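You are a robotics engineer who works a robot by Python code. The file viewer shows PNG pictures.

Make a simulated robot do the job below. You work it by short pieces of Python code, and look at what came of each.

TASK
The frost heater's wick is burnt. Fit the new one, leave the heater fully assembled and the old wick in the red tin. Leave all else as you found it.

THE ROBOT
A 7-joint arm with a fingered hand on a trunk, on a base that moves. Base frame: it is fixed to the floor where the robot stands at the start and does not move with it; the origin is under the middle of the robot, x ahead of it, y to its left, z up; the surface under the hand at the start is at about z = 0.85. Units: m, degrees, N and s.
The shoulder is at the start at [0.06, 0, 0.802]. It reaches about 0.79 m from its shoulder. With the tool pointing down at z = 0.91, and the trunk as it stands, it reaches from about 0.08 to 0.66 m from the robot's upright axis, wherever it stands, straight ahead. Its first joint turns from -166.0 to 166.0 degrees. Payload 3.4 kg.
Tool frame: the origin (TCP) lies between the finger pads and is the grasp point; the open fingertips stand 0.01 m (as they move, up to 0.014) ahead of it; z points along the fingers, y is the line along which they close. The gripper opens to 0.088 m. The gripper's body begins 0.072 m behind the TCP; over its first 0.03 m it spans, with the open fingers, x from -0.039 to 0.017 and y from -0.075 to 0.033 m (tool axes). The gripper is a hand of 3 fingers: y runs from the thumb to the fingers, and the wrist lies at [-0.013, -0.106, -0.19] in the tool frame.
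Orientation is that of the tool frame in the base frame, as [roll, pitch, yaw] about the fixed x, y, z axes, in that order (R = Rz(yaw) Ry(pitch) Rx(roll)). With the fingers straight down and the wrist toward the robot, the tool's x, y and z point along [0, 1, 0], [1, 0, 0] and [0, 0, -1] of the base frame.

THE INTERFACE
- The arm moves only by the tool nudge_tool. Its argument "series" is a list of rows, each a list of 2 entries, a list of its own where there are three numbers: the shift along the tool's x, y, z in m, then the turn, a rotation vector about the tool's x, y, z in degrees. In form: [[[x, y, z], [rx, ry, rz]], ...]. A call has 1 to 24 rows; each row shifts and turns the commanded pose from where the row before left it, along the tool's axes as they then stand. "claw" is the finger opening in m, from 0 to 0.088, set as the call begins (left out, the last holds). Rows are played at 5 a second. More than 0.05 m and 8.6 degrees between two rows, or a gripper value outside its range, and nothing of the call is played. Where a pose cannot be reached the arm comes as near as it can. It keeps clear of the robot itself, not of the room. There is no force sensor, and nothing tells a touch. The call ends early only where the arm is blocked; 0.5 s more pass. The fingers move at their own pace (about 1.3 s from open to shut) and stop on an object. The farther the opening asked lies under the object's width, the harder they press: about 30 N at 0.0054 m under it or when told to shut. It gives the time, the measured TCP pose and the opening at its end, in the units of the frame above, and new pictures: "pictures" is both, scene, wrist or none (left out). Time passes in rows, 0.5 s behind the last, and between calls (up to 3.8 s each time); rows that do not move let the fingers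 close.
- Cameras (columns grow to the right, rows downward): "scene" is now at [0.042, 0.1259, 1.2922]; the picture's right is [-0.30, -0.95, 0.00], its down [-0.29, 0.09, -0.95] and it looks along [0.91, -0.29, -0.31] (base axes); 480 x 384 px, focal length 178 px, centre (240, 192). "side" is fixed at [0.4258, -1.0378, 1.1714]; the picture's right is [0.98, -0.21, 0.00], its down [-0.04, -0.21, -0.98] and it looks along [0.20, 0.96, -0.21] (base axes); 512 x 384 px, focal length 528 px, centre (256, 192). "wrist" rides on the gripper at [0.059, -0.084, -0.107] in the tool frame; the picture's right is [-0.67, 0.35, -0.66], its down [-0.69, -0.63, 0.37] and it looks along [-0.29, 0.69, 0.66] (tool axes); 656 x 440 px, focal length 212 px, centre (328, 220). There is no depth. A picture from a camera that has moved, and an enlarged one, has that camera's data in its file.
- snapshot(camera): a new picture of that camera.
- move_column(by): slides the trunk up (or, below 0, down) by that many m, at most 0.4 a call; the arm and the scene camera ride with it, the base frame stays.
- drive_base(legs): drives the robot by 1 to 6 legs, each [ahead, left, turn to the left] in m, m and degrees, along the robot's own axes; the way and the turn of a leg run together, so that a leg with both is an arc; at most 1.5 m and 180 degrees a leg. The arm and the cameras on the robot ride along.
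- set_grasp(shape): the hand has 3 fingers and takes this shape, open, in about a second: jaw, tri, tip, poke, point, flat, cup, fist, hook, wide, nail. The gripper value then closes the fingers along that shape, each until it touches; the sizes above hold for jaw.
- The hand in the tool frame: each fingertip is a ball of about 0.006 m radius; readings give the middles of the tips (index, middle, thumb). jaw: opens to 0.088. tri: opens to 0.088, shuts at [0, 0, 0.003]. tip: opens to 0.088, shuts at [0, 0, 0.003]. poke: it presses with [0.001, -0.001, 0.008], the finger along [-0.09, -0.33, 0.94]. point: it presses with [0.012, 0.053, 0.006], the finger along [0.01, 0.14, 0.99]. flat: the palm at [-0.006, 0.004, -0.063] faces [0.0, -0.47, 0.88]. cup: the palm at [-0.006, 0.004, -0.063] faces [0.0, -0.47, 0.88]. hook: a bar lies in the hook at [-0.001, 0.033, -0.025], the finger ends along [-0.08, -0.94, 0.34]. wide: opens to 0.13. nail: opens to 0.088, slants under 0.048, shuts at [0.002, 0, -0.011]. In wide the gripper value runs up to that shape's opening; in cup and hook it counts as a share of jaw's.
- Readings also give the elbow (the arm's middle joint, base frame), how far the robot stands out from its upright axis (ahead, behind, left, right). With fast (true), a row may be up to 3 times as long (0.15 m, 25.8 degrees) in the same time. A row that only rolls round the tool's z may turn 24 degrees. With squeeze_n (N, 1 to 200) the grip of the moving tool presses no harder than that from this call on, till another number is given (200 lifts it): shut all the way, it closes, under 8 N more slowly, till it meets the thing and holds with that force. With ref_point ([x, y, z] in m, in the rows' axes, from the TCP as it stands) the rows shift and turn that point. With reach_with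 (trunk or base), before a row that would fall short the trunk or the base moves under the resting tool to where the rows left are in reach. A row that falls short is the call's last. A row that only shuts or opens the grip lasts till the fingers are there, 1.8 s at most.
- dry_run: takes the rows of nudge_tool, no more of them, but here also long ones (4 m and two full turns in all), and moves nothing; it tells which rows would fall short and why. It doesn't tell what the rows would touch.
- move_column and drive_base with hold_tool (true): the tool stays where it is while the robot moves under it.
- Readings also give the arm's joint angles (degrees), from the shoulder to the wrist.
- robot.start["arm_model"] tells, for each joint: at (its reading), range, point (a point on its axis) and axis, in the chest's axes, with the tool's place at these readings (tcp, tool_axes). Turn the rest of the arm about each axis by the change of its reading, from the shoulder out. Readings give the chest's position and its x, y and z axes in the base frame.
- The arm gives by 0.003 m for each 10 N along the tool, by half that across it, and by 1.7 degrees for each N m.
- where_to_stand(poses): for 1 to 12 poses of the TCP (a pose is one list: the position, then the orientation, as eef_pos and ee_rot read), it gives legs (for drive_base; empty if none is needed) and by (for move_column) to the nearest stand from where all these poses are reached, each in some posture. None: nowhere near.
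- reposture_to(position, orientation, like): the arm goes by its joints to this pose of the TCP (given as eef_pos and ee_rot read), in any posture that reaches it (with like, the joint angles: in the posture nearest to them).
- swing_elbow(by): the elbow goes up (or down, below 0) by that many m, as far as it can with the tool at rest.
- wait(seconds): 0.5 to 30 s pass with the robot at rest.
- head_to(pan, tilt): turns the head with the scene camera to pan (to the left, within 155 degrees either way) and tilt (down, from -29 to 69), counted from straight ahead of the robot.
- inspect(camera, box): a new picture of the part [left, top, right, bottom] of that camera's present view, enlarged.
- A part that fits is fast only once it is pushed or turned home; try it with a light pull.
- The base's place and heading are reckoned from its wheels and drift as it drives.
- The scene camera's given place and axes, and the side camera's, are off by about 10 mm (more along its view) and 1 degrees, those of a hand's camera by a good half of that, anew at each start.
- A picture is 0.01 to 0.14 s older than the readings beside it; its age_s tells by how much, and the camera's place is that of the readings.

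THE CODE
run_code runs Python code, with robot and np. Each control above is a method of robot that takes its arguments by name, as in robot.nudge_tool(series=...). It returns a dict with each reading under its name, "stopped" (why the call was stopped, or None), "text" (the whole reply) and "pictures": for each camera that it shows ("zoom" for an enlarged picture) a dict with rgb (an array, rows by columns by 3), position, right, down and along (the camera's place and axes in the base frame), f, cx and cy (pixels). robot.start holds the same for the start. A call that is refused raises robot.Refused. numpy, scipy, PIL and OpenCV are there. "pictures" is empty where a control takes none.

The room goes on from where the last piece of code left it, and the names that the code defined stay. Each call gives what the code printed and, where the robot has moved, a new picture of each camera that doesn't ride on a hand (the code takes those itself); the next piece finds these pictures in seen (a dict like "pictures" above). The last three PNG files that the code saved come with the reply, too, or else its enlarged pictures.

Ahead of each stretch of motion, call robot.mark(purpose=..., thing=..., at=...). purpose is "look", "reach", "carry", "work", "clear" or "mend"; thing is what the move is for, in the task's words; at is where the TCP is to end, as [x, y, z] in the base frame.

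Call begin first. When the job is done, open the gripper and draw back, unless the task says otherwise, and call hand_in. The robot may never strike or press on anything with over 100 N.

Request:
begin()

```text
The code runs in /workdir/runs/start0.
time_s: 0.0
eef_pos: [0.3833, -0.1607, 1.0805]
ee_rot: [-180.0, 0.0, 90.0]
opening: 0.0875
shape: jaw
fingertips: [[0.006, 0.0491, 0.0027], [-0.0082, 0.0506, 0.003], [-0.0001, -0.0498, 0.0006]]
joint angles: [21.4, 2.9, -18.6, 51.2, 23.6, 95.4, -31.0]
elbow: [0.0978, -0.0253, 1.0597]
trunk travel left (down, up): [-0.275, 0.315]
robot x, y, heading: [0.0017, -0.0033, 0.0]
stands out: [0.447, 0.245, 0.241, 0.237]
chest position: [0.0012, -0.0003, 0.8019]
chest axes: [[1.0, 0.0, 0.0005], [0.0, 1.0, -0.0003], [-0.0005, 0.0003, 1.0]]
head pan, tilt: [-17.6, 18.0]
at 0 s; pictures: scene, side
```

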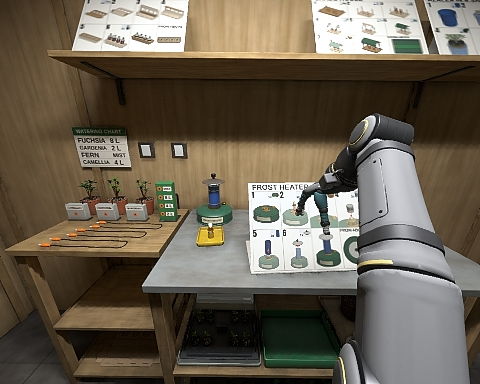

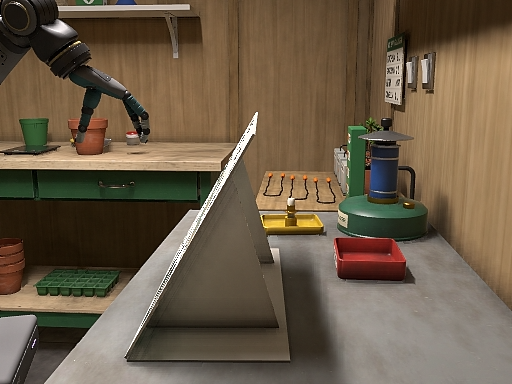

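```python
from PIL import Image
import json
def save(p,name,scale=1):
    im=Image.fromarray(p['rgb'])
    if scale!=1: im=im.resize((int(im.width*scale),int(im.height*scale)),Image.LANCZOS)
    im.save(name)
print({k:v for k,v in robot.start.items() if k not in('pictures','text')})
r=robot.inspect(camera='scene',box=[240,175,370,280]); save(r['pictures']['zoom'],'a.png'); print(r['text'], r['pictures']['zoom']['rgb'].shape)
r=robot.inspect(camera='scene',box=[170,165,260,255]); save(r['pictures']['zoom'],'b.png')
r=robot.inspect(camera='side',box=[250,100,450,290]); save(r['pictures']['zoom'],'c.png')
```

```text
{'stopped': None, 'time_s': 0.0, 'eef_pos': [0.3833, -0.1607, 1.0805], 'ee_rot': [-180.0, 0.0, 90.0], 'opening': 0.0875, 'shape': 'jaw', 'fingertips': [[0.006, 0.0491, 0.0027], [-0.0082, 0.0506, 0.003], [-0.0001, -0.0498, 0.0006]], 'joint angles': [21.4, 2.9, -18.6, 51.2, 23.6, 95.4, -31.0], 'elbow': [0.0978, -0.0253, 1.0597], 'trunk travel left (down, up)': [-0.275, 0.315], 'robot x, y, heading': [0.0017, -0.0033, 0.0], 'stands out': [0.447, 0.245, 0.241, 0.237], 'chest position': [0.0012, -0.0003, 0.8019], 'chest axes': [[1.0, 0.0, 0.0005], [0.0, 1.0, -0.0003], [-0.0005, 0.0003, 1.0]], 'head pan, tilt': [-17.6, 18.0], 'arm_model': {'at': [21.4, 2.86, -18.63, 51.25, 23.62, 95.36, -30.98], 'range': [[-164.0, 164.0], [-84.0, 118.0], [-147.0, 147.0], [2.0, 147.0], [-164.0, 164.0], [-115.0, 115.0], [-172.0, 172.0]], 'point': [[0.0604, -0.0002, -0.1532], [0.0604, -0.0002, 0.0003], [0.0641, -0.0017, 0.0783], [0.0989, -0.0271, 0.2587], [0.1459, -0.0648, 0.3448], [0.2781, -0.1731, 0.469], [0.3202, -0.1731, 0.413]], 'axis': [[-0.0005, 0.0003, -1.0], [0.3649, 0.931, 0.0001], [0.0471, -0.0185, 0.9987], [0.6428, 0.7658, -0.0161], [0.6257, -0.5129, 0.5877], [0.4119, 0.8571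, 0.3094], [0.6011, -0.0005, -0.7992]], 'slides': [False, False, False, False, False, False, False], 'tcp': [0.3839, -0.1605, 0.2791], 'tool_axes': [[0.0006, 1.0, -0.0001], [1.0, -0.0006, -0.0009], [-0.0009, -0.0001, -1.0]]}}
3.66 times; it has an f, cx and cy of its own (384, 480, 3)
at 0 s; pictures: a.png, b.png, c.png
```

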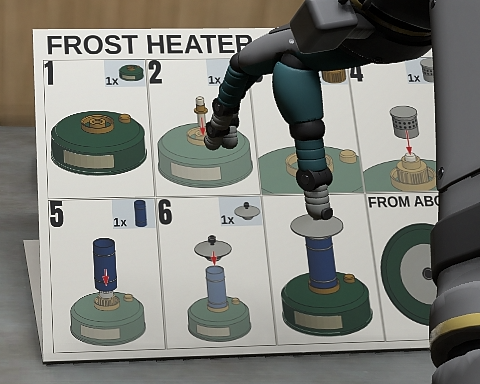

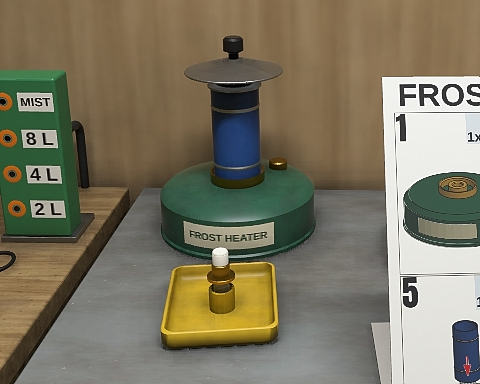

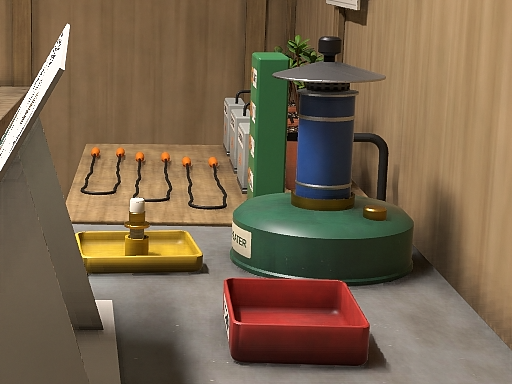

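```python
r=robot.inspect(camera='scene',box=[272,185,337,232]); save(r['pictures']['zoom'],'a.png',2)
r=robot.inspect(camera='scene',box=[305,185,370,237]); save(r['pictures']['zoom'],'b.png',2)
r=robot.snapshot(camera='wrist'); save(r['pictures']['wrist'],'c.png',1.5)
print({k:v for k,v in r['pictures']['wrist'].items() if k!='rgb'})
```

```text
{'position': array([ 0.2992, -0.1024,  1.1884]), 'right': array([ 0.3484, -0.6705,  0.655 ]), 'down': array([-0.6299, -0.685 , -0.3662]), 'along': array([ 0.6941, -0.285 , -0.661 ]), 'f': 211.6, 'cx': 328.0, 'cy': 220.0, 'age_s': 0.046}
at 0 s; pictures: a.png, b.png, c.png
```

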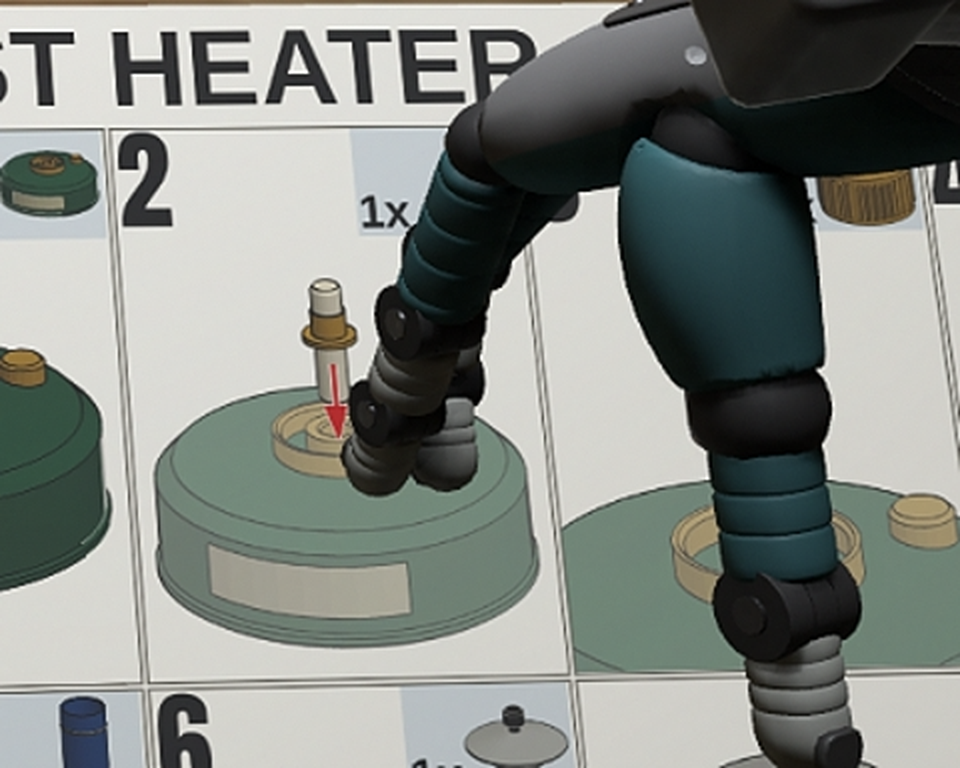

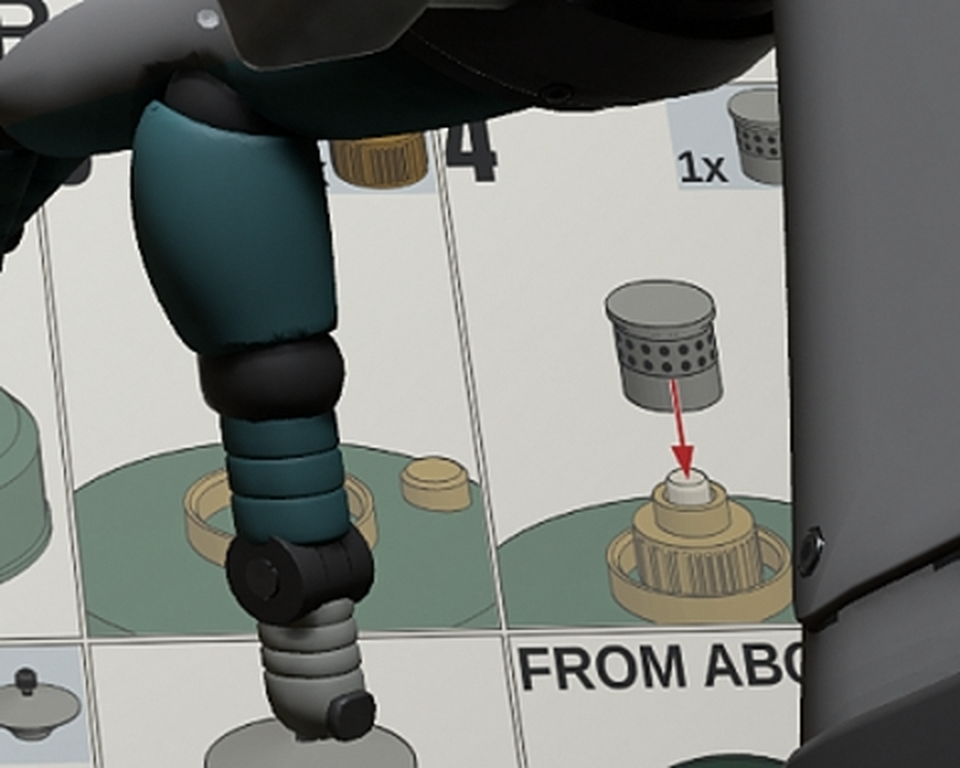

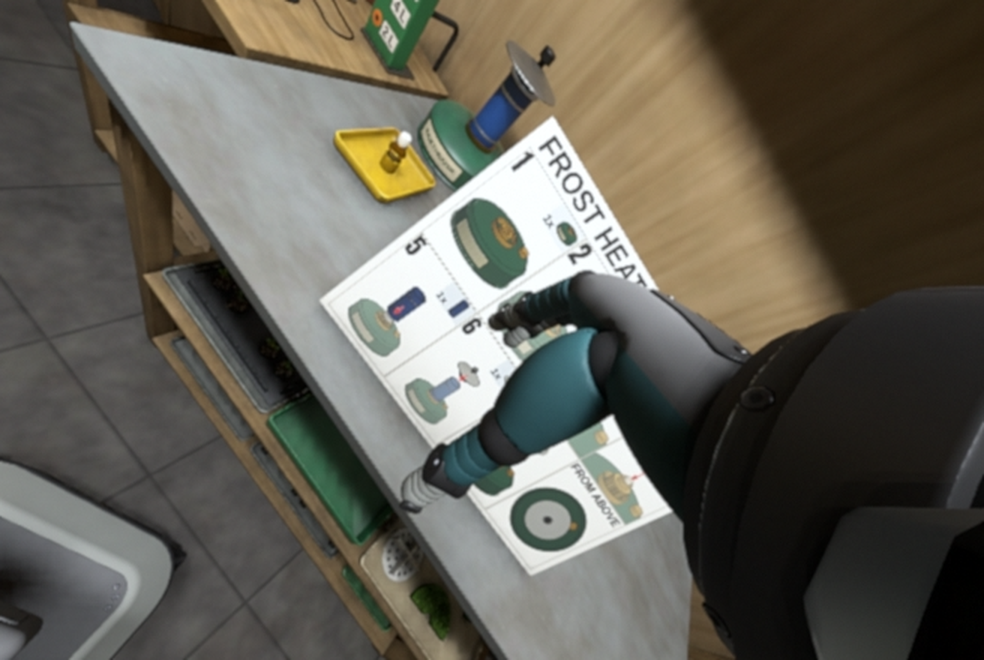

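```python
Z={}
r=robot.inspect(camera='scene',box=[178,168,253,228]); Z['sc']=r['pictures']['zoom']; save(Z['sc'],'a.png',2)
r=robot.inspect(camera='side',box=[335,110,435,210]); Z['sd']=r['pictures']['zoom']; save(Z['sd'],'b.png',2)
r=robot.inspect(camera='side',box=[250,180,335,245]); Z['sd2']=r['pictures']['zoom']; save(Z['sd2'],'c.png',2)
for k in Z: print(k,Z[k]['rgb'].shape,{a:v for a,v in Z[k].items() if a!='rgb'})
```

```text
sc (384, 480, 3) {'position': array([0.042 , 0.1259, 1.2922]), 'right': array([-3.019e-01, -9.534e-01,  1.000e-04]), 'down': array([-0.294 ,  0.093 , -0.9513]), 'along': array([ 0.9069, -0.2872, -0.3084]), 'f': 1136.5, 'cx': 396.8, 'cy': 153.6, 'age_s': 0.037}
sd (384, 512, 3) {'position': array([ 0.4258, -1.0378,  1.1714]), 'right': array([ 0.9778, -0.2095,  0.    ]), 'down': array([-0.044 , -0.2054, -0.9777]), 'along': array([ 0.2049,  0.956 , -0.2101]), 'f': 2025.7, 'cx': -239.4, 'cy': 314.9, 'age_s': 0.085}
sd2 (384, 512, 3) {'position': array([ 0.4258, -1.0378,  1.1714]), 'right': array([ 0.9778, -0.2095,  0.    ]), 'down': array([-0.044 , -0.2054, -0.9777]), 'along': array([ 0.2049,  0.956 , -0.2101]), 'f': 3116.4, 'cx': 40.4, 'cy': 70.9, 'age_s': 0.085}
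at 0 s; pictures: a.png, b.png, c.png
```

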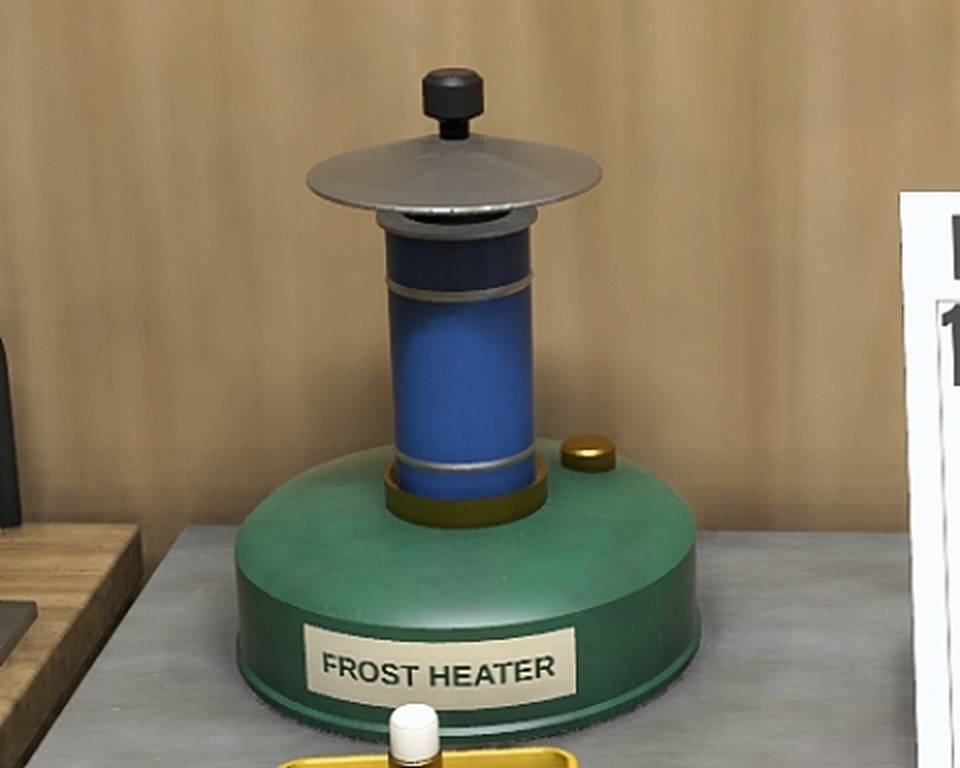

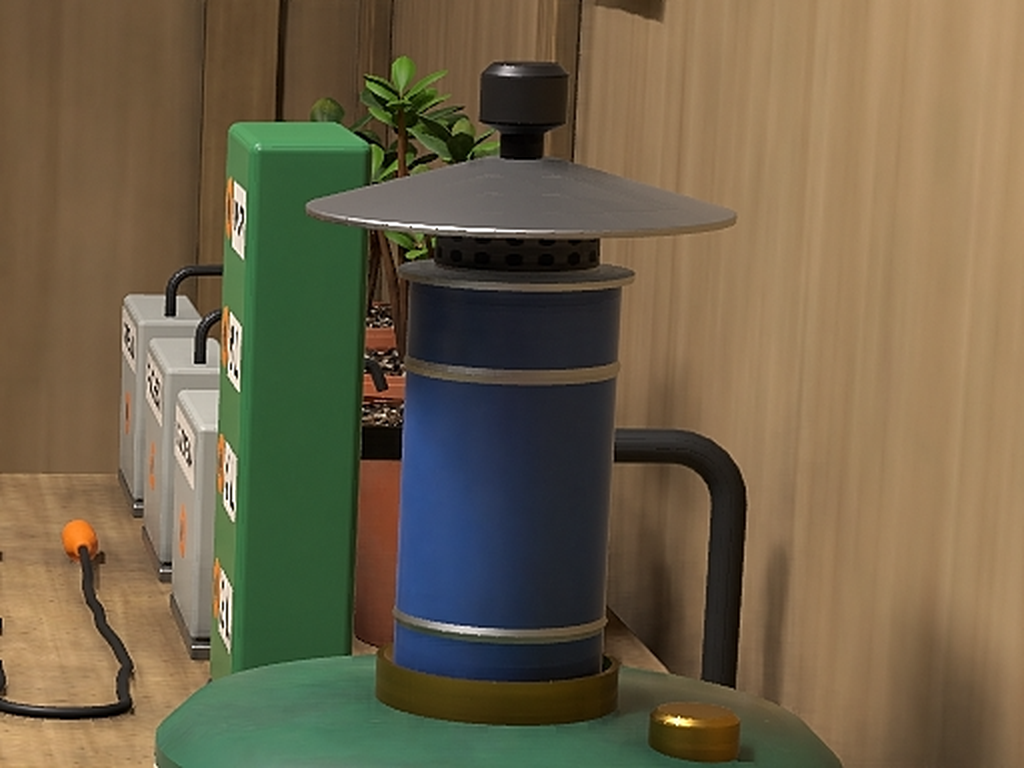

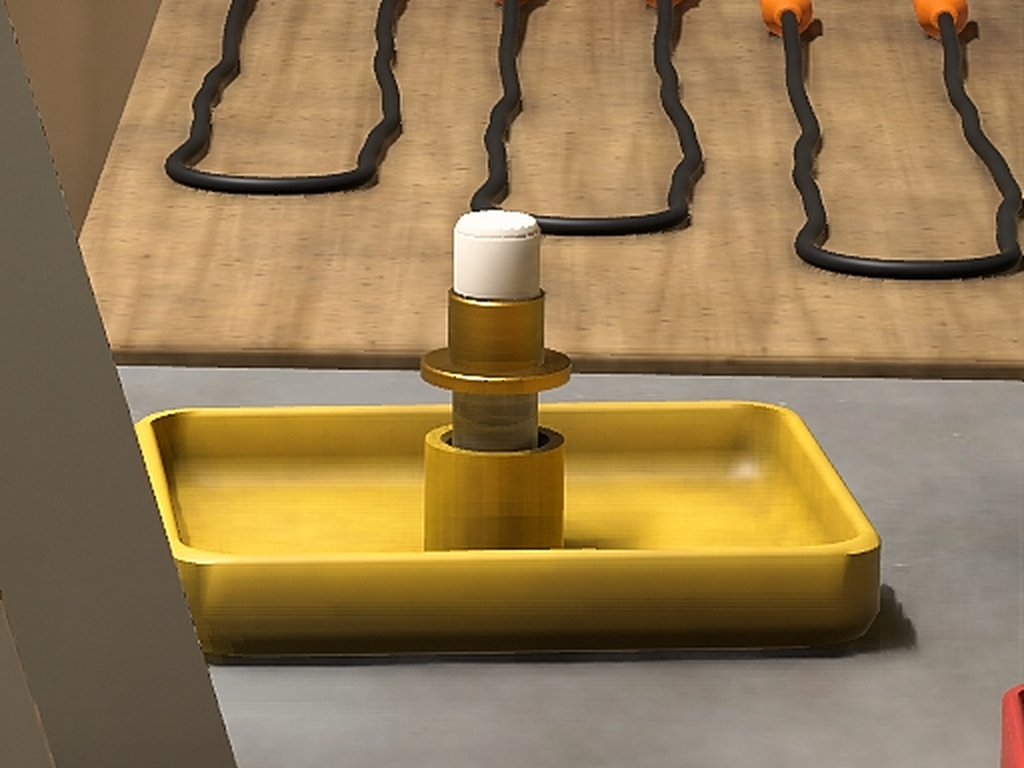

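```python
from scipy.spatial.transform import Rotation as Rot
np.set_printoptions(precision=4,suppress=True)
def ray(p,u,v,s=1):
    u=u/s; v=v/s
    d=np.array(p['along'])+np.array(p['right'])*(u-p['cx'])/p['f']+np.array(p['down'])*(v-p['cy'])/p['f']
    return np.array(p['position'],float),d/np.linalg.norm(d)
def tri(*rays):
    A=np.zeros((3,3));b=np.zeros(3)
    for o,d in rays:
        M=np.eye(3)-np.outer(d,d);A+=M;b+=M@o
    x=np.linalg.solve(A,b)
    return x,[round(float(np.linalg.norm(np.cross(x-o,d))),4) for o,d in rays]
def onz(r,z):
    o,d=r; return o+d*(z-o[2])/d[2]
def proj(p,x,s=1):
    v=np.array(x)-p['position']; a=v@p['along']
    return np.array([p['cx']+p['f']*(v@p['right'])/a,p['cy']+p['f']*(v@p['down'])/a])*s
S0=robot.start['pictures']
print('knob top',tri(ray(Z['sc'],453,74,2),ray(Z['sd'],525,66,2)))
print('fill cap top',tri(ray(Z['sc'],588,443,2),ray(Z['sd'],695,714,2)))
print('hat rim c',tri(ray(Z['sc'],454,176,2),ray(Z['sd'],521,212,2)))
print('ring top c',tri(ray(Z['sc'],467,474,2),ray(Z['sd'],498,660,2)))
print('wick top',tri(ray(Z['sc'],414,714,2),ray(Z['sd2'],497,222,2)))
print('board TL',tri(ray(S0['scene'],248.5,183),ray(S0['side'],257,112)))
for n,(u,v) in dict(tableFL=(143,286),tableFR=(400,289),tableBL=(193,210),boardBL=(251,273.5),boardBR=(355,270),trayFL=(195,246),trayFR=(223,245),trayBL=(198,229),trayBR=(223,228)).items():
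    print(n,onz(ray(S0['scene'],u,v),0.85))
for n,(u,v) in dict(boardB_near=(126,360),board_foot=(290,361),board_foot_far=(281,249),tinFL=(339,278),tinFR=(404,281),tableback=(512,310),tableback2=(432,226),tablefront=(66,384),tablefront2=(190,211)).items():
    print(n,onz(ray(S0['side'],u,v),0.85))
```

```text
knob top (array([ 0.9254, -0.0126,  1.0962]), [0.0063, 0.0063])
fill cap top (array([ 0.9566, -0.0694,  0.9241]), [0.0034, 0.0034])
hat rim c (array([ 0.927 , -0.0114,  1.0553]), [0.0052, 0.0052])
ring top c (array([ 0.9272, -0.0111,  0.9278]), [0.0036, 0.0036])
wick top (array([0.737 , 0.0398, 0.9197]), [0.0042, 0.0042])
board TL (array([ 0.6315, -0.0939,  1.1175]), [0.0054, 0.0054])
tableFL [0.541  0.2799 0.85  ]
tableFR [ 0.2954 -0.4592  0.85  ]
tableBL [1.0873 0.0981 0.85  ]
boardBL [ 0.4892 -0.0543  0.85  ]
boardBR [ 0.3966 -0.4001  0.85  ]
trayFL [0.7034 0.1131 0.85  ]
trayFR [0.6751 0.0003 0.85  ]
trayBL [0.8425 0.0889 0.85  ]
trayBR [ 0.815  -0.0303  0.85  ]
boardB_near [ 0.3949 -0.4571  0.85  ]
board_foot [ 0.5817 -0.4994  0.85  ]
board_foot_far [ 0.6767 -0.0974  0.85  ]
tinFL [ 0.7316 -0.264   0.85  ]
tinFR [ 0.8301 -0.2986  0.85  ]
tableback [ 0.9277 -0.4319  0.85  ]
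tableback2 [ 1.0475 -0.0106  0.85  ]
tablefront [ 0.3331 -0.4945  0.85  ]
tablefront2 [0.5319 0.2394 0.85  ]
at 0 s; pictures: none, as the robot has not moved
```

```python
r=robot.inspect(camera='scene',box=[0,170,270,384]); Z['lo']=r['pictures']['zoom']; save(Z['lo'],'a.png',2)
W0=robot.snapshot(camera='wrist')['pictures']['wrist']
r=robot.inspect(camera='wrist',box=[0,0,330,440]); Z['wl']=r['pictures']['zoom']; save(Z['wl'],'b.png',2)
save(S0['side'],'c.png',2)
print(Z['wl']['rgb'].shape,Z['lo']['rgb'].shape)
```

```text
(440, 656, 3) (384, 480, 3)
at 0 s; pictures: a.png, b.png, c.png
```

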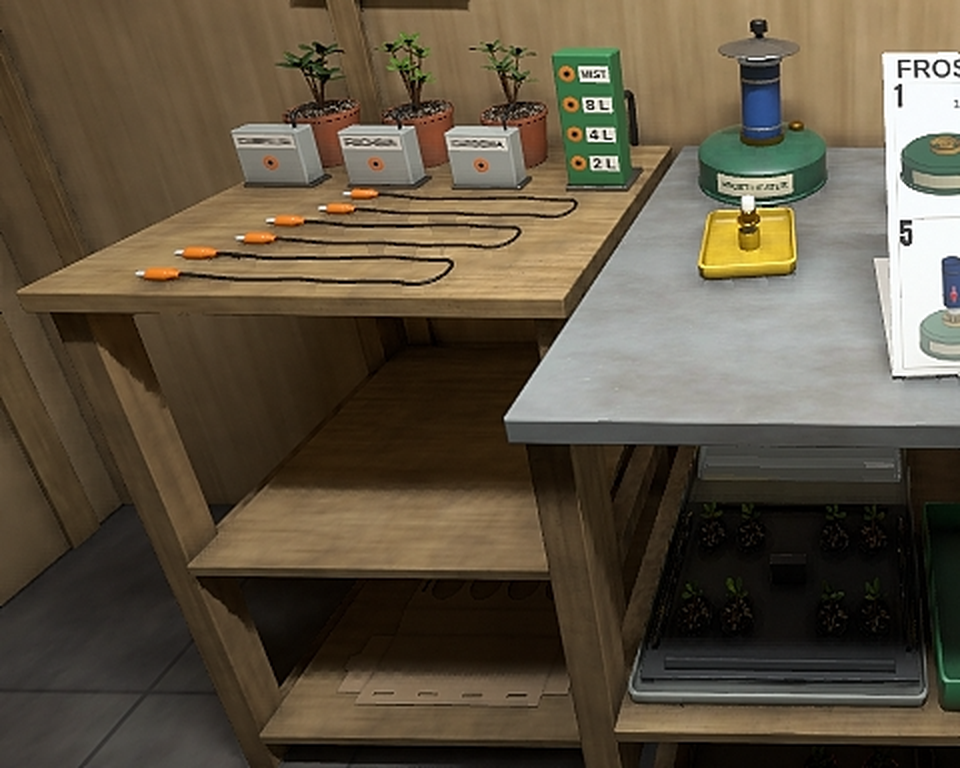

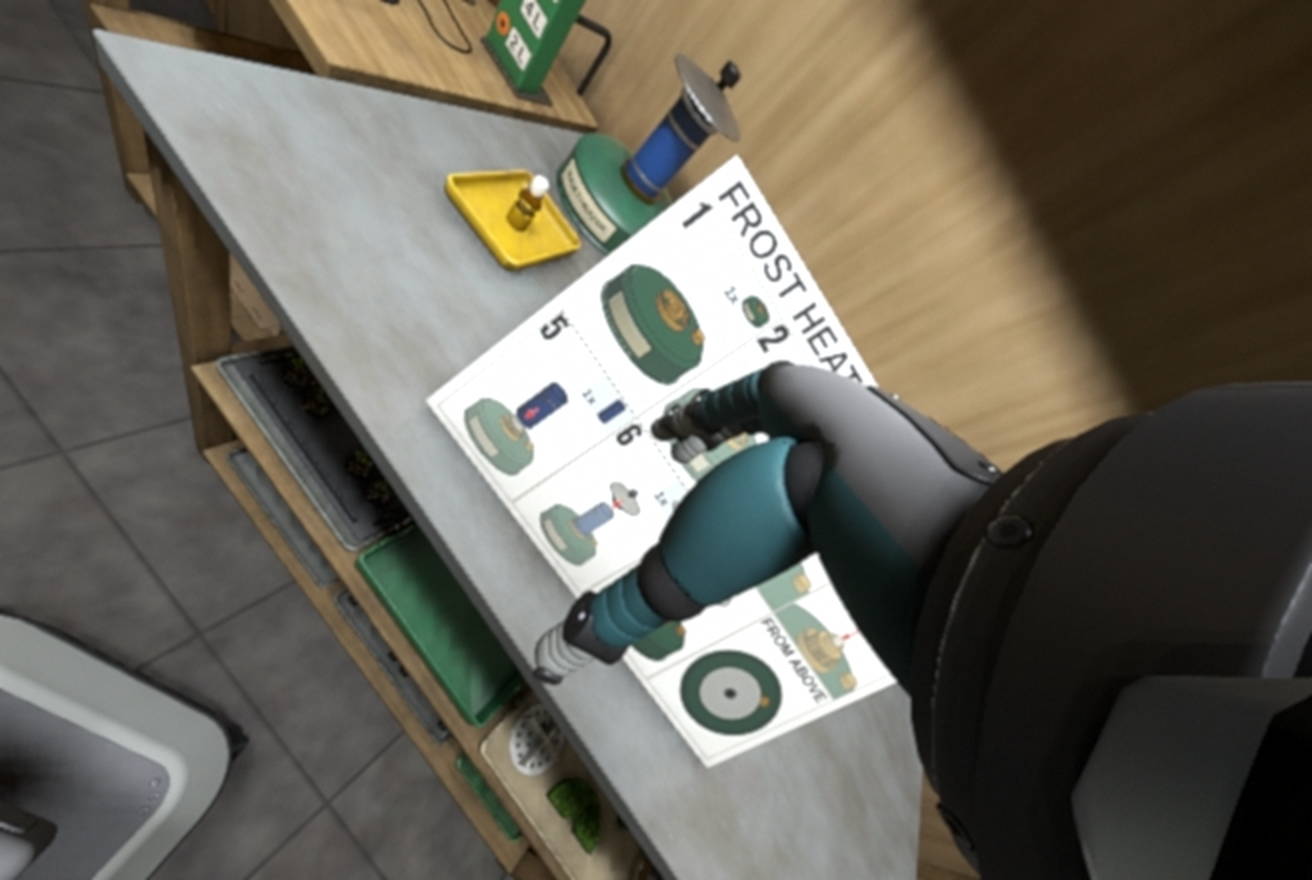

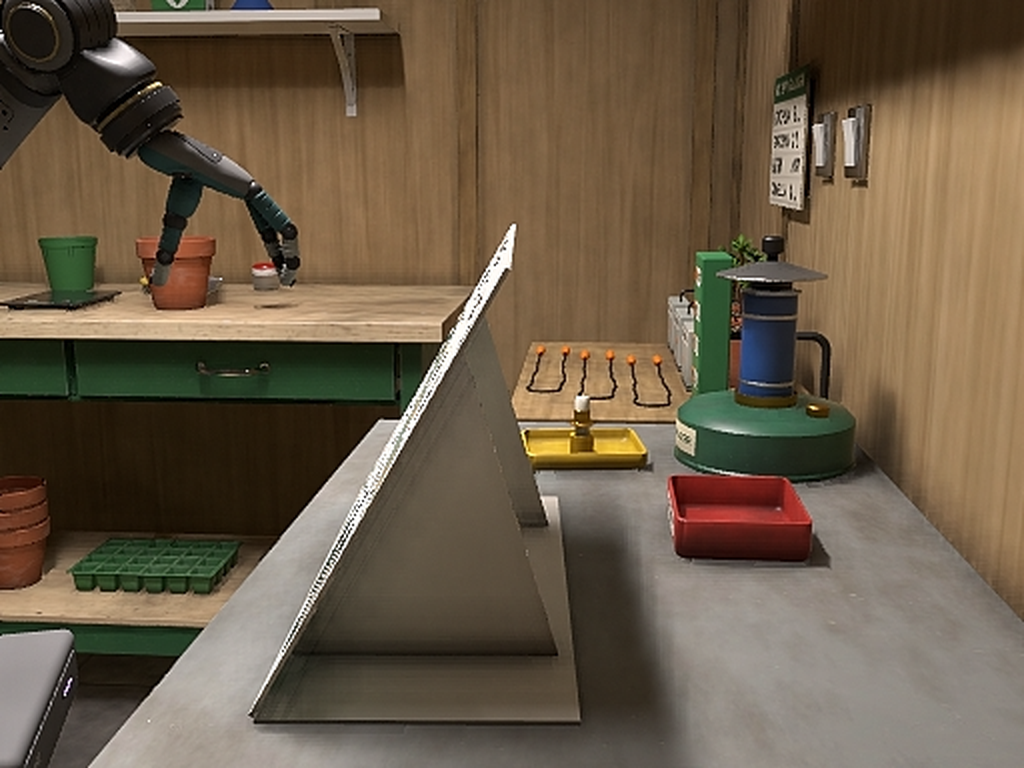

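```python
a=np.radians(-18.4); U=np.array([np.cos(a),np.sin(a),0]); V=np.array([-np.sin(a),np.cos(a),0]); ZZ=np.array([0,0,1.])
def uv(p): return np.array([p@U,p@V,p[2]])
def xyz(u,v,z): return U*u+V*v+ZZ*z
def t2(n,r1,r2): 
    x,e=tri(r1,r2); print(n,uv(x),e); return x
t2('table FL',ray(Z['lo'],505,418,2),ray(Z['wl'],94,30,2))
t2('wood FR',ray(Z['lo'],564,303,2),ray(Z['wl'],326,66,2))
t2('shelf FL',ray(Z['lo'],615,728,2),ray(Z['wl'],192,366,2))
t2('tower top',ray(Z['lo'],617,54,2),ray(Z['sd'],258,148,2))
t2('board TL',ray(Z['lo'],883,52,2),ray(Z['wl'],737,155,2))
t2('board BL',ray(Z['lo'],893,374,2),ray(Z['wl'],427,403,2))
t2('wick',ray(Z['sc'],414,714,2),ray(Z['wl'],541,182,2))
t2('knob',ray(Z['sc'],453,74,2),ray(Z['wl'],735,68,2))
t2('tray FL',ray(Z['lo'],699,268,2),ray(Z['wl'],447,176,2))
t2('tray FR',ray(Z['lo'],795,265,2),ray(Z['wl'],510,265,2))
for z in (0.05,0.15,0.25,0.3):
    print(z,[onz(ray(Z['wl'],*q,2),z)[:2] for q in [(10,615),(150,680),(228,740),(200,820),(160,878)]])
for q in [(48,52),(240,54),(470,56)]:
    o,d=ray(S0['scene'],*q)
    for uu in (0.72,0.78): print('shelf',uv(o+d*(uu-o@U)/(d@U)))
for q in [(668,477),(787,477),(812,520),(675,518)]:
    print('tin top',uv(onz(ray(S0['side'],*q,2),0.885)))
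for q in [(678,557),(808,560)]:
    print('tin bot',uv(onz(ray(S0['side'],*q,2),0.85)))
```

```text
table FL [0.4398 0.4491 0.8315] [0.004, 0.004]
wood FR [0.5981 0.4677 0.8334] [0.0042, 0.0042]
shelf FL [0.4508 0.409  0.3832] [0.001, 0.001]
tower top [0.8252 0.4663 1.0587] [0.009, 0.009]
board TL [0.6212 0.1117 1.1178] [0.0086, 0.0086]
board BL [0.4842 0.1028 0.8493] [0.0007, 0.0007]
wick [0.6899 0.2705 0.9178] [0.0046, 0.0046]
knob [0.8853 0.2819 1.0931] [0.0087, 0.0087]
tray FL [0.6315 0.3209 0.8601] [0.0027, 0.0027]
tray FR [0.6327 0.2092 0.8662] [0.0012, 0.0012]
0.05 [array([0.2375, 0.1836]), array([ 0.2443, -0.014 ]), array([ 0.2239, -0.1689]), array([ 0.1334, -0.2216]), array([ 0.0686, -0.2335])]
0.15 [array([0.2429, 0.1584]), array([ 0.2491, -0.0218]), array([ 0.2305, -0.1631]), array([ 0.148 , -0.2112]), array([ 0.0889, -0.2219])]
0.25 [array([0.2484, 0.1333]), array([ 0.2539, -0.0296]), array([ 0.2371, -0.1572]), array([ 0.1626, -0.2007]), array([ 0.1091, -0.2104])]
0.3 [array([0.2511, 0.1208]), array([ 0.2563, -0.0334]), array([ 0.2404, -0.1543]), array([ 0.1698, -0.1955]), array([ 0.1192, -0.2047])]
shelf [0.72   0.8036 1.5618]
shelf [0.78   0.8595 1.5843]
shelf [0.72   0.1432 1.5526]
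shelf [0.78   0.144  1.5743]
shelf [ 0.72  -0.63   1.543]
shelf [ 0.78   -0.6935  1.5639]
tin top [0.7719 0.0869 0.885 ]
tin top [0.8803 0.0989 0.885 ]
tin top [ 0.8835 -0.0186  0.885 ]
tin top [ 0.7737 -0.0259  0.885 ]
tin bot [ 0.7775 -0.0219  0.85  ]
tin bot [ 0.8827 -0.0169  0.85  ]
at 0 s; pictures: none, as the robot has not moved
```

```python
from scipy.optimize import least_squares
AM=robot.start['arm_model']
q0=np.array(AM['at']); PT=np.array(AM['point']); AX=np.array(AM['axis']); AX/=np.linalg.norm(AX,axis=1)[:,None]
RNG=np.array(AM['range']); TCP0=np.array(AM['tcp']); R0=np.array(AM['tool_axes']).T
def fk(q):
    R=np.eye(3);t=np.zeros(3);pts=[]
    for i in range(7):
        pts.append(R@PT[i]+t)
        Ri=Rot.from_rotvec(AX[i]*np.radians(q[i]-q0[i])).as_matrix()
        t=R@(PT[i]-Ri@PT[i])+t; R=R@Ri
    return R@TCP0+t,R@R0,np.array(pts)
def ik(p,R,qi,w=0.0005):
    def f(q):
        a,b,_=fk(q)
        return np.r_[(a-p)*10,Rot.from_matrix(b@R.T).as_rotvec(),w*np.radians(q-qi)]
    s=least_squares(f,np.clip(qi,RNG[:,0]+.1,RNG[:,1]-.1),bounds=(RNG[:,0],RNG[:,1]))
    return s.x,np.linalg.norm(s.fun[:3])/10,np.degrees(np.linalg.norm(s.fun[3:6]))
for e in (2,10,20,30,40,51):
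    q=q0.copy();q[3]=e; _,_,P=fk(q); print(e,np.linalg.norm(P[5]-P[1]))
def Rtool(yaw,tilt=0):
    # yaw: heading (deg) of tool y in the given frame; tilt about tool y
    return (Rot.from_euler('xyz',[180,0,90+yaw],degrees=True)*Rot.from_rotvec([0,np.radians(tilt),0])).as_matrix()
print(Rtool(0,20))
for z in (0.94,1.02,1.085,1.13):
  for tilt in (0,20,-20,35,-35):
    ok=[]
    for yaw in range(-90,91,10):
        R=Rtool(yaw,tilt); w=np.array([0.885-0.17,0,z-1.11])+R@np.array([-0.013,-0.106,-0.19])-np.array([0.06,0,0])
        ok.append((round(float(np.linalg.norm(w)),3),yaw))
    print(z,tilt,min(ok),[y for d,y in ok if d<0.57])
```

```text
2 0.5721004258401755
10 0.5748150609267854
20 0.5742996713737842
30 0.5694466232798321
40 0.5602937094145592
51 0.54534532027211
[[ 0.      1.      0.    ]
 [ 0.9397 -0.      0.342 ]
 [ 0.342   0.     -0.9397]]
0.94 0 (0.549, -10) [-40, -30, -20, -10, 0, 10, 20]
0.94 20 (0.524, -40) [-80, -70, -60, -50, -40, -30, -20, -10, 0]
0.94 -20 (0.537, 30) [-10, 0, 10, 20, 30, 40, 50, 60]
0.94 35 (0.496, -50) [-90, -80, -70, -60, -50, -40, -30, -20, -10, 0]
0.94 -35 (0.511, 40) [0, 10, 20, 30, 40, 50, 60, 70, 80, 90]
1.02 0 (0.557, -10) [-30, -20, -10, 0, 10]
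1.02 20 (0.531, -40) [-70, -60, -50, -40, -30, -20, -10, 0]
1.02 -20 (0.545, 20) [0, 10, 20, 30, 40, 50, 60]
1.02 35 (0.499, -50) [-90, -80, -70, -60, -50, -40, -30, -20, -10, 0]
1.02 -35 (0.516, 40) [0, 10, 20, 30, 40, 50, 60, 70, 80]
1.085 0 (0.573, -10) []
1.085 20 (0.545, -40) [-60, -50, -40, -30, -20, -10]
1.085 -20 (0.56, 20) [10, 20, 30, 40]
1.085 35 (0.51, -50) [-90, -80, -70, -60, -50, -40, -30, -20, -10]
1.085 -35 (0.529, 40) [10, 20, 30, 40, 50, 60, 70, 80]
1.13 0 (0.587, -10) []
1.13 20 (0.559, -40) [-50, -40, -30, -20]
1.13 -20 (0.574, 30) []
1.13 35 (0.523, -50) [-80, -70, -60, -50, -40, -30, -20, -10]
1.13 -35 (0.542, 40) [20, 30, 40, 50, 60, 70]
at 0 s; pictures: none, as the robot has not moved
```

```python
robot.mark(purpose='reach',thing="the frost heater's hat",at=[0.925,-0.012,1.086])
r=robot.move_column(by=0.31); print(r['text'])
S1=robot.snapshot(camera='scene')['pictures']['scene']
p3=xyz(0.575,-0.11,1.02); c=proj(S1,p3); print(c)
r=robot.inspect(camera='scene',box=[int(c[0]-60),int(c[1]-40),int(c[0]+60),min(384,int(c[1]+56))]); save(r['pictures']['zoom'],'a.png',2)
W1=robot.snapshot(camera='wrist')['pictures']['wrist']; save(W1,'b.png',1.5)
```

```text
time_s: 4.5
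eef_pos: [0.3825, -0.1599, 1.3906]
ee_rot: [-180.0, 0.1, 90.0]
opening: 0.0876
shape: jaw
fingertips: [[0.006, 0.0491, 0.0027], [-0.0082, 0.0506, 0.003], [-0.0001, -0.0498, 0.0006]]
joint angles: [23.5, 2.8, -16.3, 51.3, 23.4, 95.2, -30.9]
elbow: [0.0972, -0.0273, 1.3694]
trunk travel left (down, up): [-0.585, 0.005]
robot x, y, heading: [0.0017, -0.0033, 0.0]
stands out: [0.447, 0.245, 0.241, 0.237]
chest position: [-0.0009, -0.0002, 1.1106]
chest axes: [[1.0, 0.0, 0.0005], [0.0, 1.0, -0.0003], [-0.0005, 0.0003, 1.0]]
head pan, tilt: [-17.6, 18.0]
[301.6578 284.5752]
at 5 s; pictures: scene, side, a.png, b.png
```

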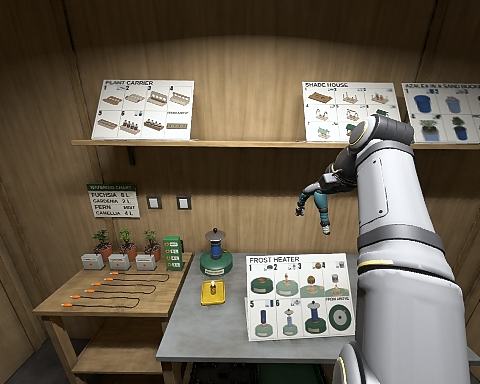

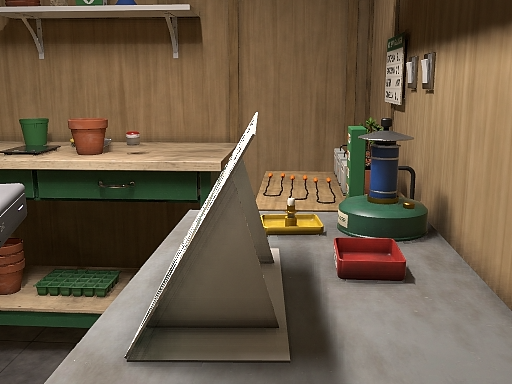

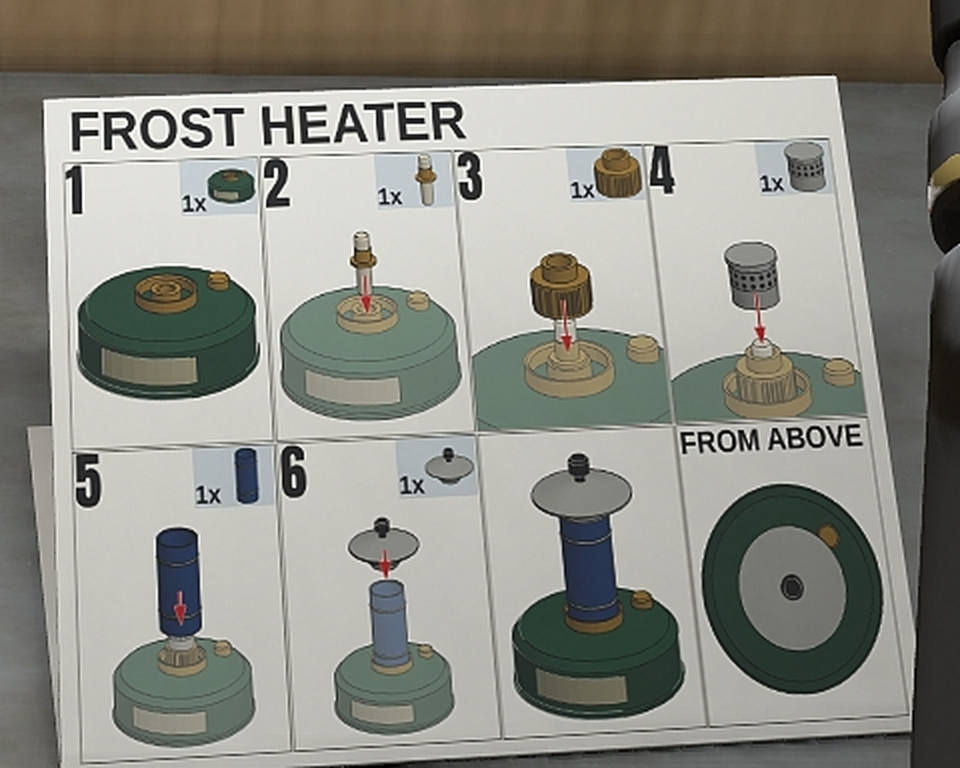

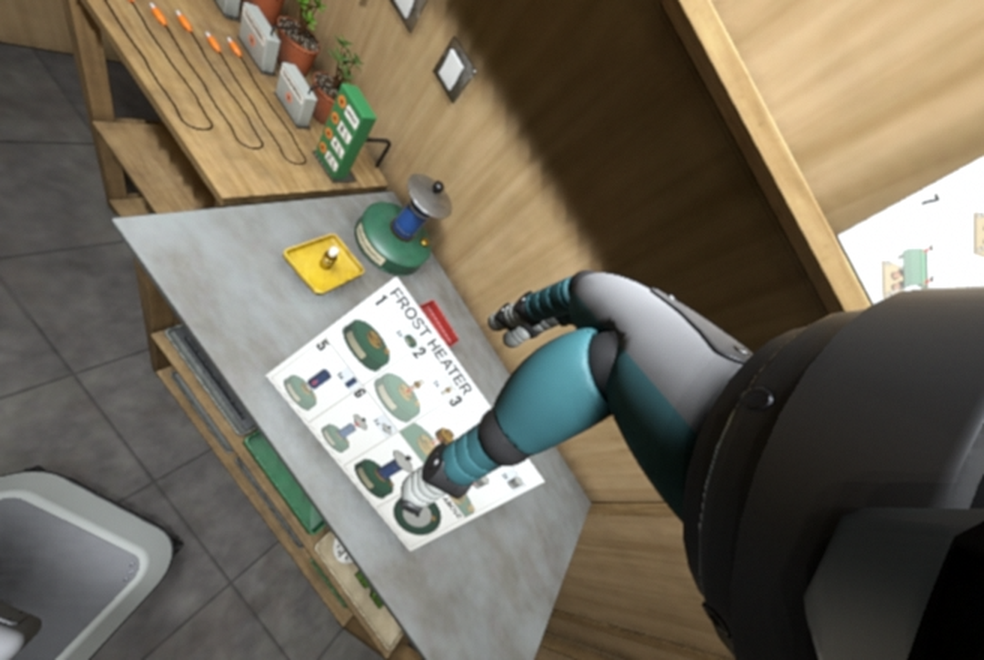

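```python
r=robot.inspect(camera='scene',box=[140,304,240,384]); Z['e1']=r['pictures']['zoom']; save(Z['e1'],'a.png',2)
r=robot.inspect(camera='scene',box=[260,304,360,384]); Z['e2']=r['pictures']['zoom']; save(Z['e2'],'b.png',2)
r=robot.inspect(camera='scene',box=[165,220,275,308]); Z['e3']=r['pictures']['zoom']; save(Z['e3'],'c.png',2)
```

```text
at 5 s; pictures: a.png, b.png, c.png
```

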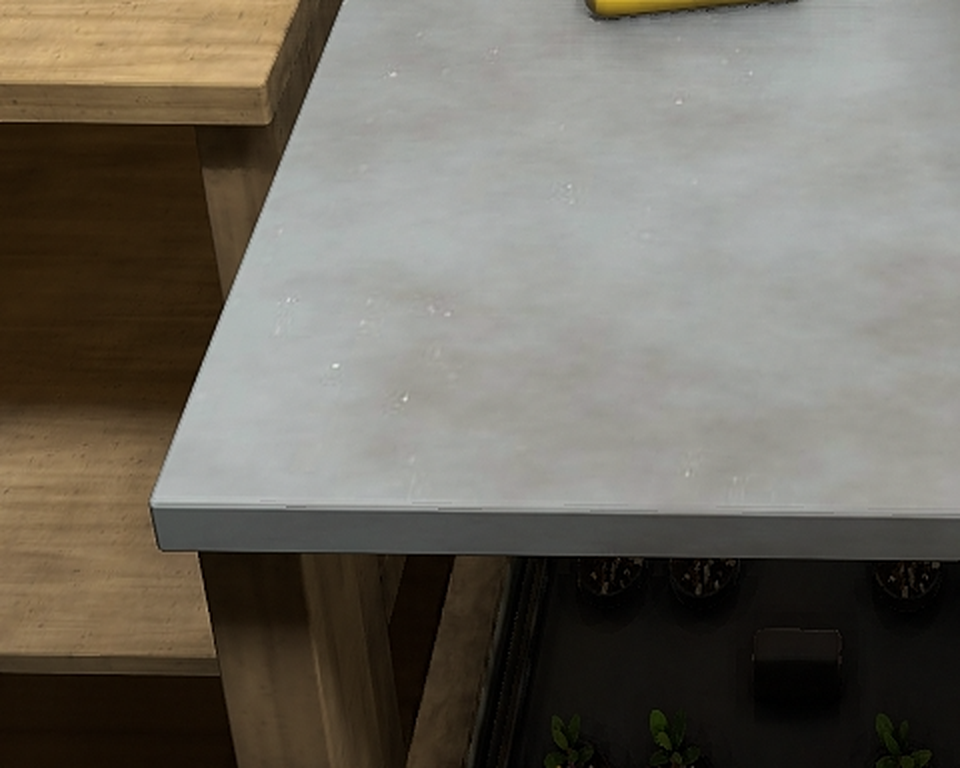

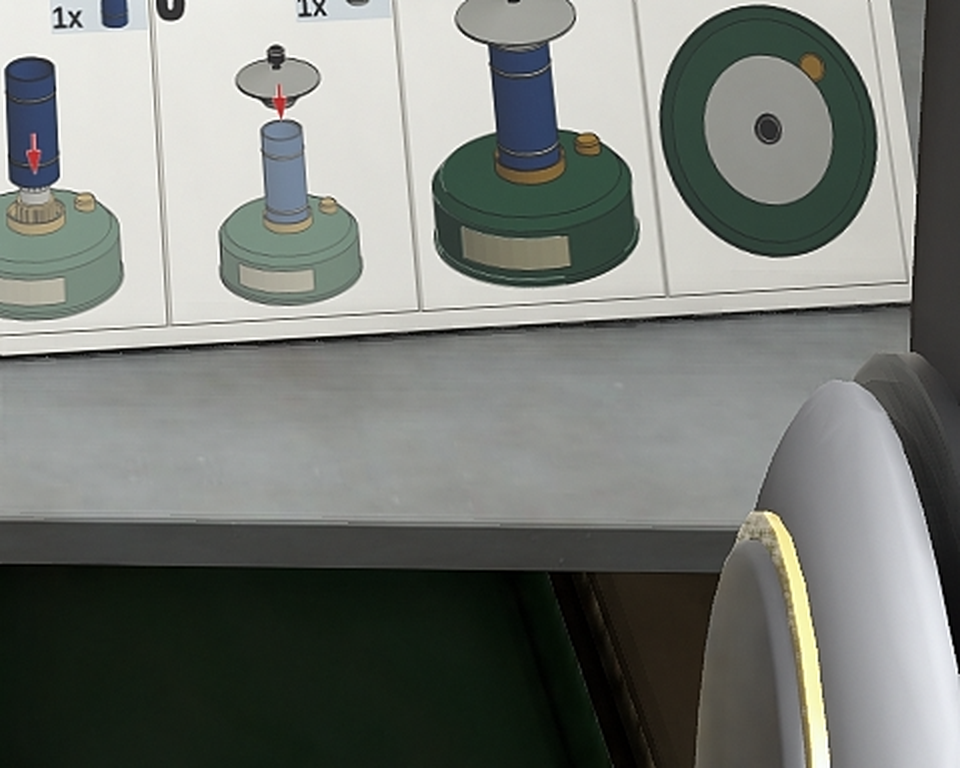

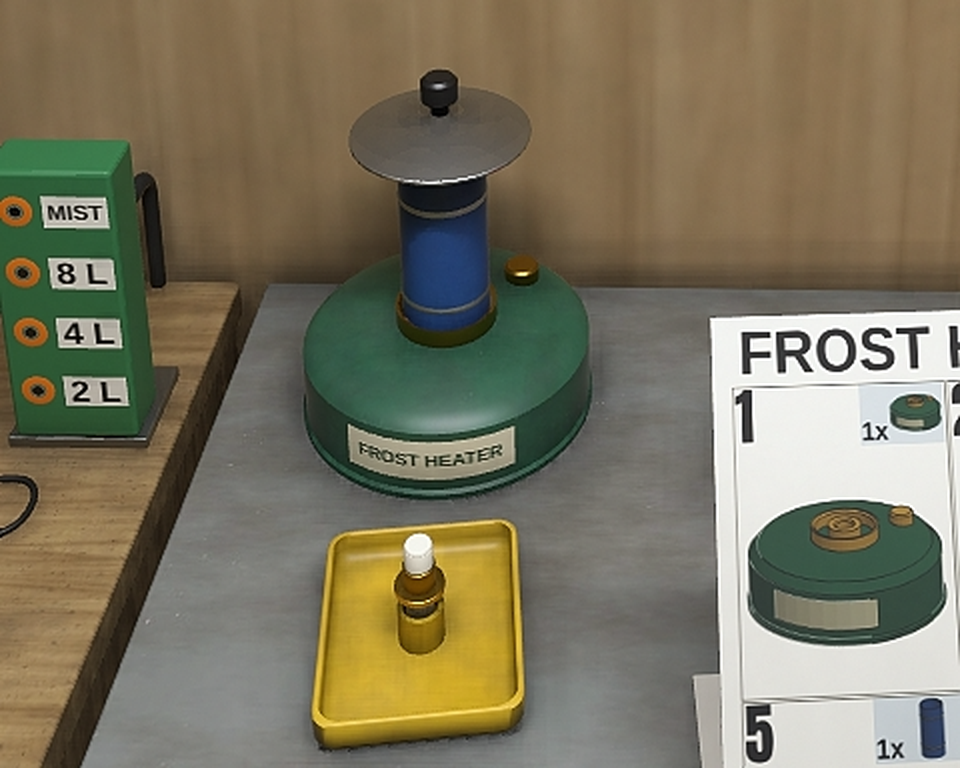

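```python
x=t2('table FL',ray(Z['lo'],505,418,2),ray(Z['e1'],150,504,2))
t2('wick',ray(Z['sc'],414,714,2),ray(Z['e3'],418,543,2))
t2('knob',ray(Z['sc'],453,74,2),ray(Z['e3'],439,77,2))
t2('table BL',ray(Z['sc'],187,525,2),ray(Z['e3'],268,285,2))
for z in (0.84,0.85):
    a_=onz(ray(Z['e1'],150,504,2),z); b_=onz(ray(Z['e2'],740,528,2),z); print(z,uv(a_),uv(b_),np.degrees(np.arctan2(*(a_-b_)[[1,0]]))-90)
t2('upper shelf L',ray(S0['scene'],48,51),ray(S1,72,141))
t2('table FL wrist',ray(Z['wl'],94,30,2),ray(W1,112,218,1.5))
o,d=ray(S0['side'],66,384); print(uv(onz((o,d),0.85)),uv(onz(ray(S0['side'],190,211),0.85)))
print(robot.where_to_stand(poses=[list(xyz(0.885,0.282,0.94))+[180,0,90-18.4]])['text'])
```

```text
table FL [0.4067 0.429  0.8692] [0.0025, 0.0025]
wick [0.6677 0.2691 0.9344] [0.0019, 0.0019]
knob [0.8682 0.2798 1.1055] [0.0019, 0.0019]
table BL [0.9786 0.4341 0.8659] [0.0026, 0.0026]
0.84 [0.4215 0.4429 0.84  ] [ 0.4234 -0.2073  0.84  ] -18.2276094595247
0.85 [0.4159 0.4389 0.85  ] [ 0.4179 -0.2028  0.85  ] -18.2276094595247
upper shelf L [0.7478 0.8309 1.5757] [0.0017, 0.0017]
table FL wrist [0.4353 0.4402 0.8342] [0.0009, 0.0009]
[ 0.4721 -0.3641  0.85  ] [0.4291 0.395  0.85  ]
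legs: None
by: None
at 5 s; pictures: scene, side
```

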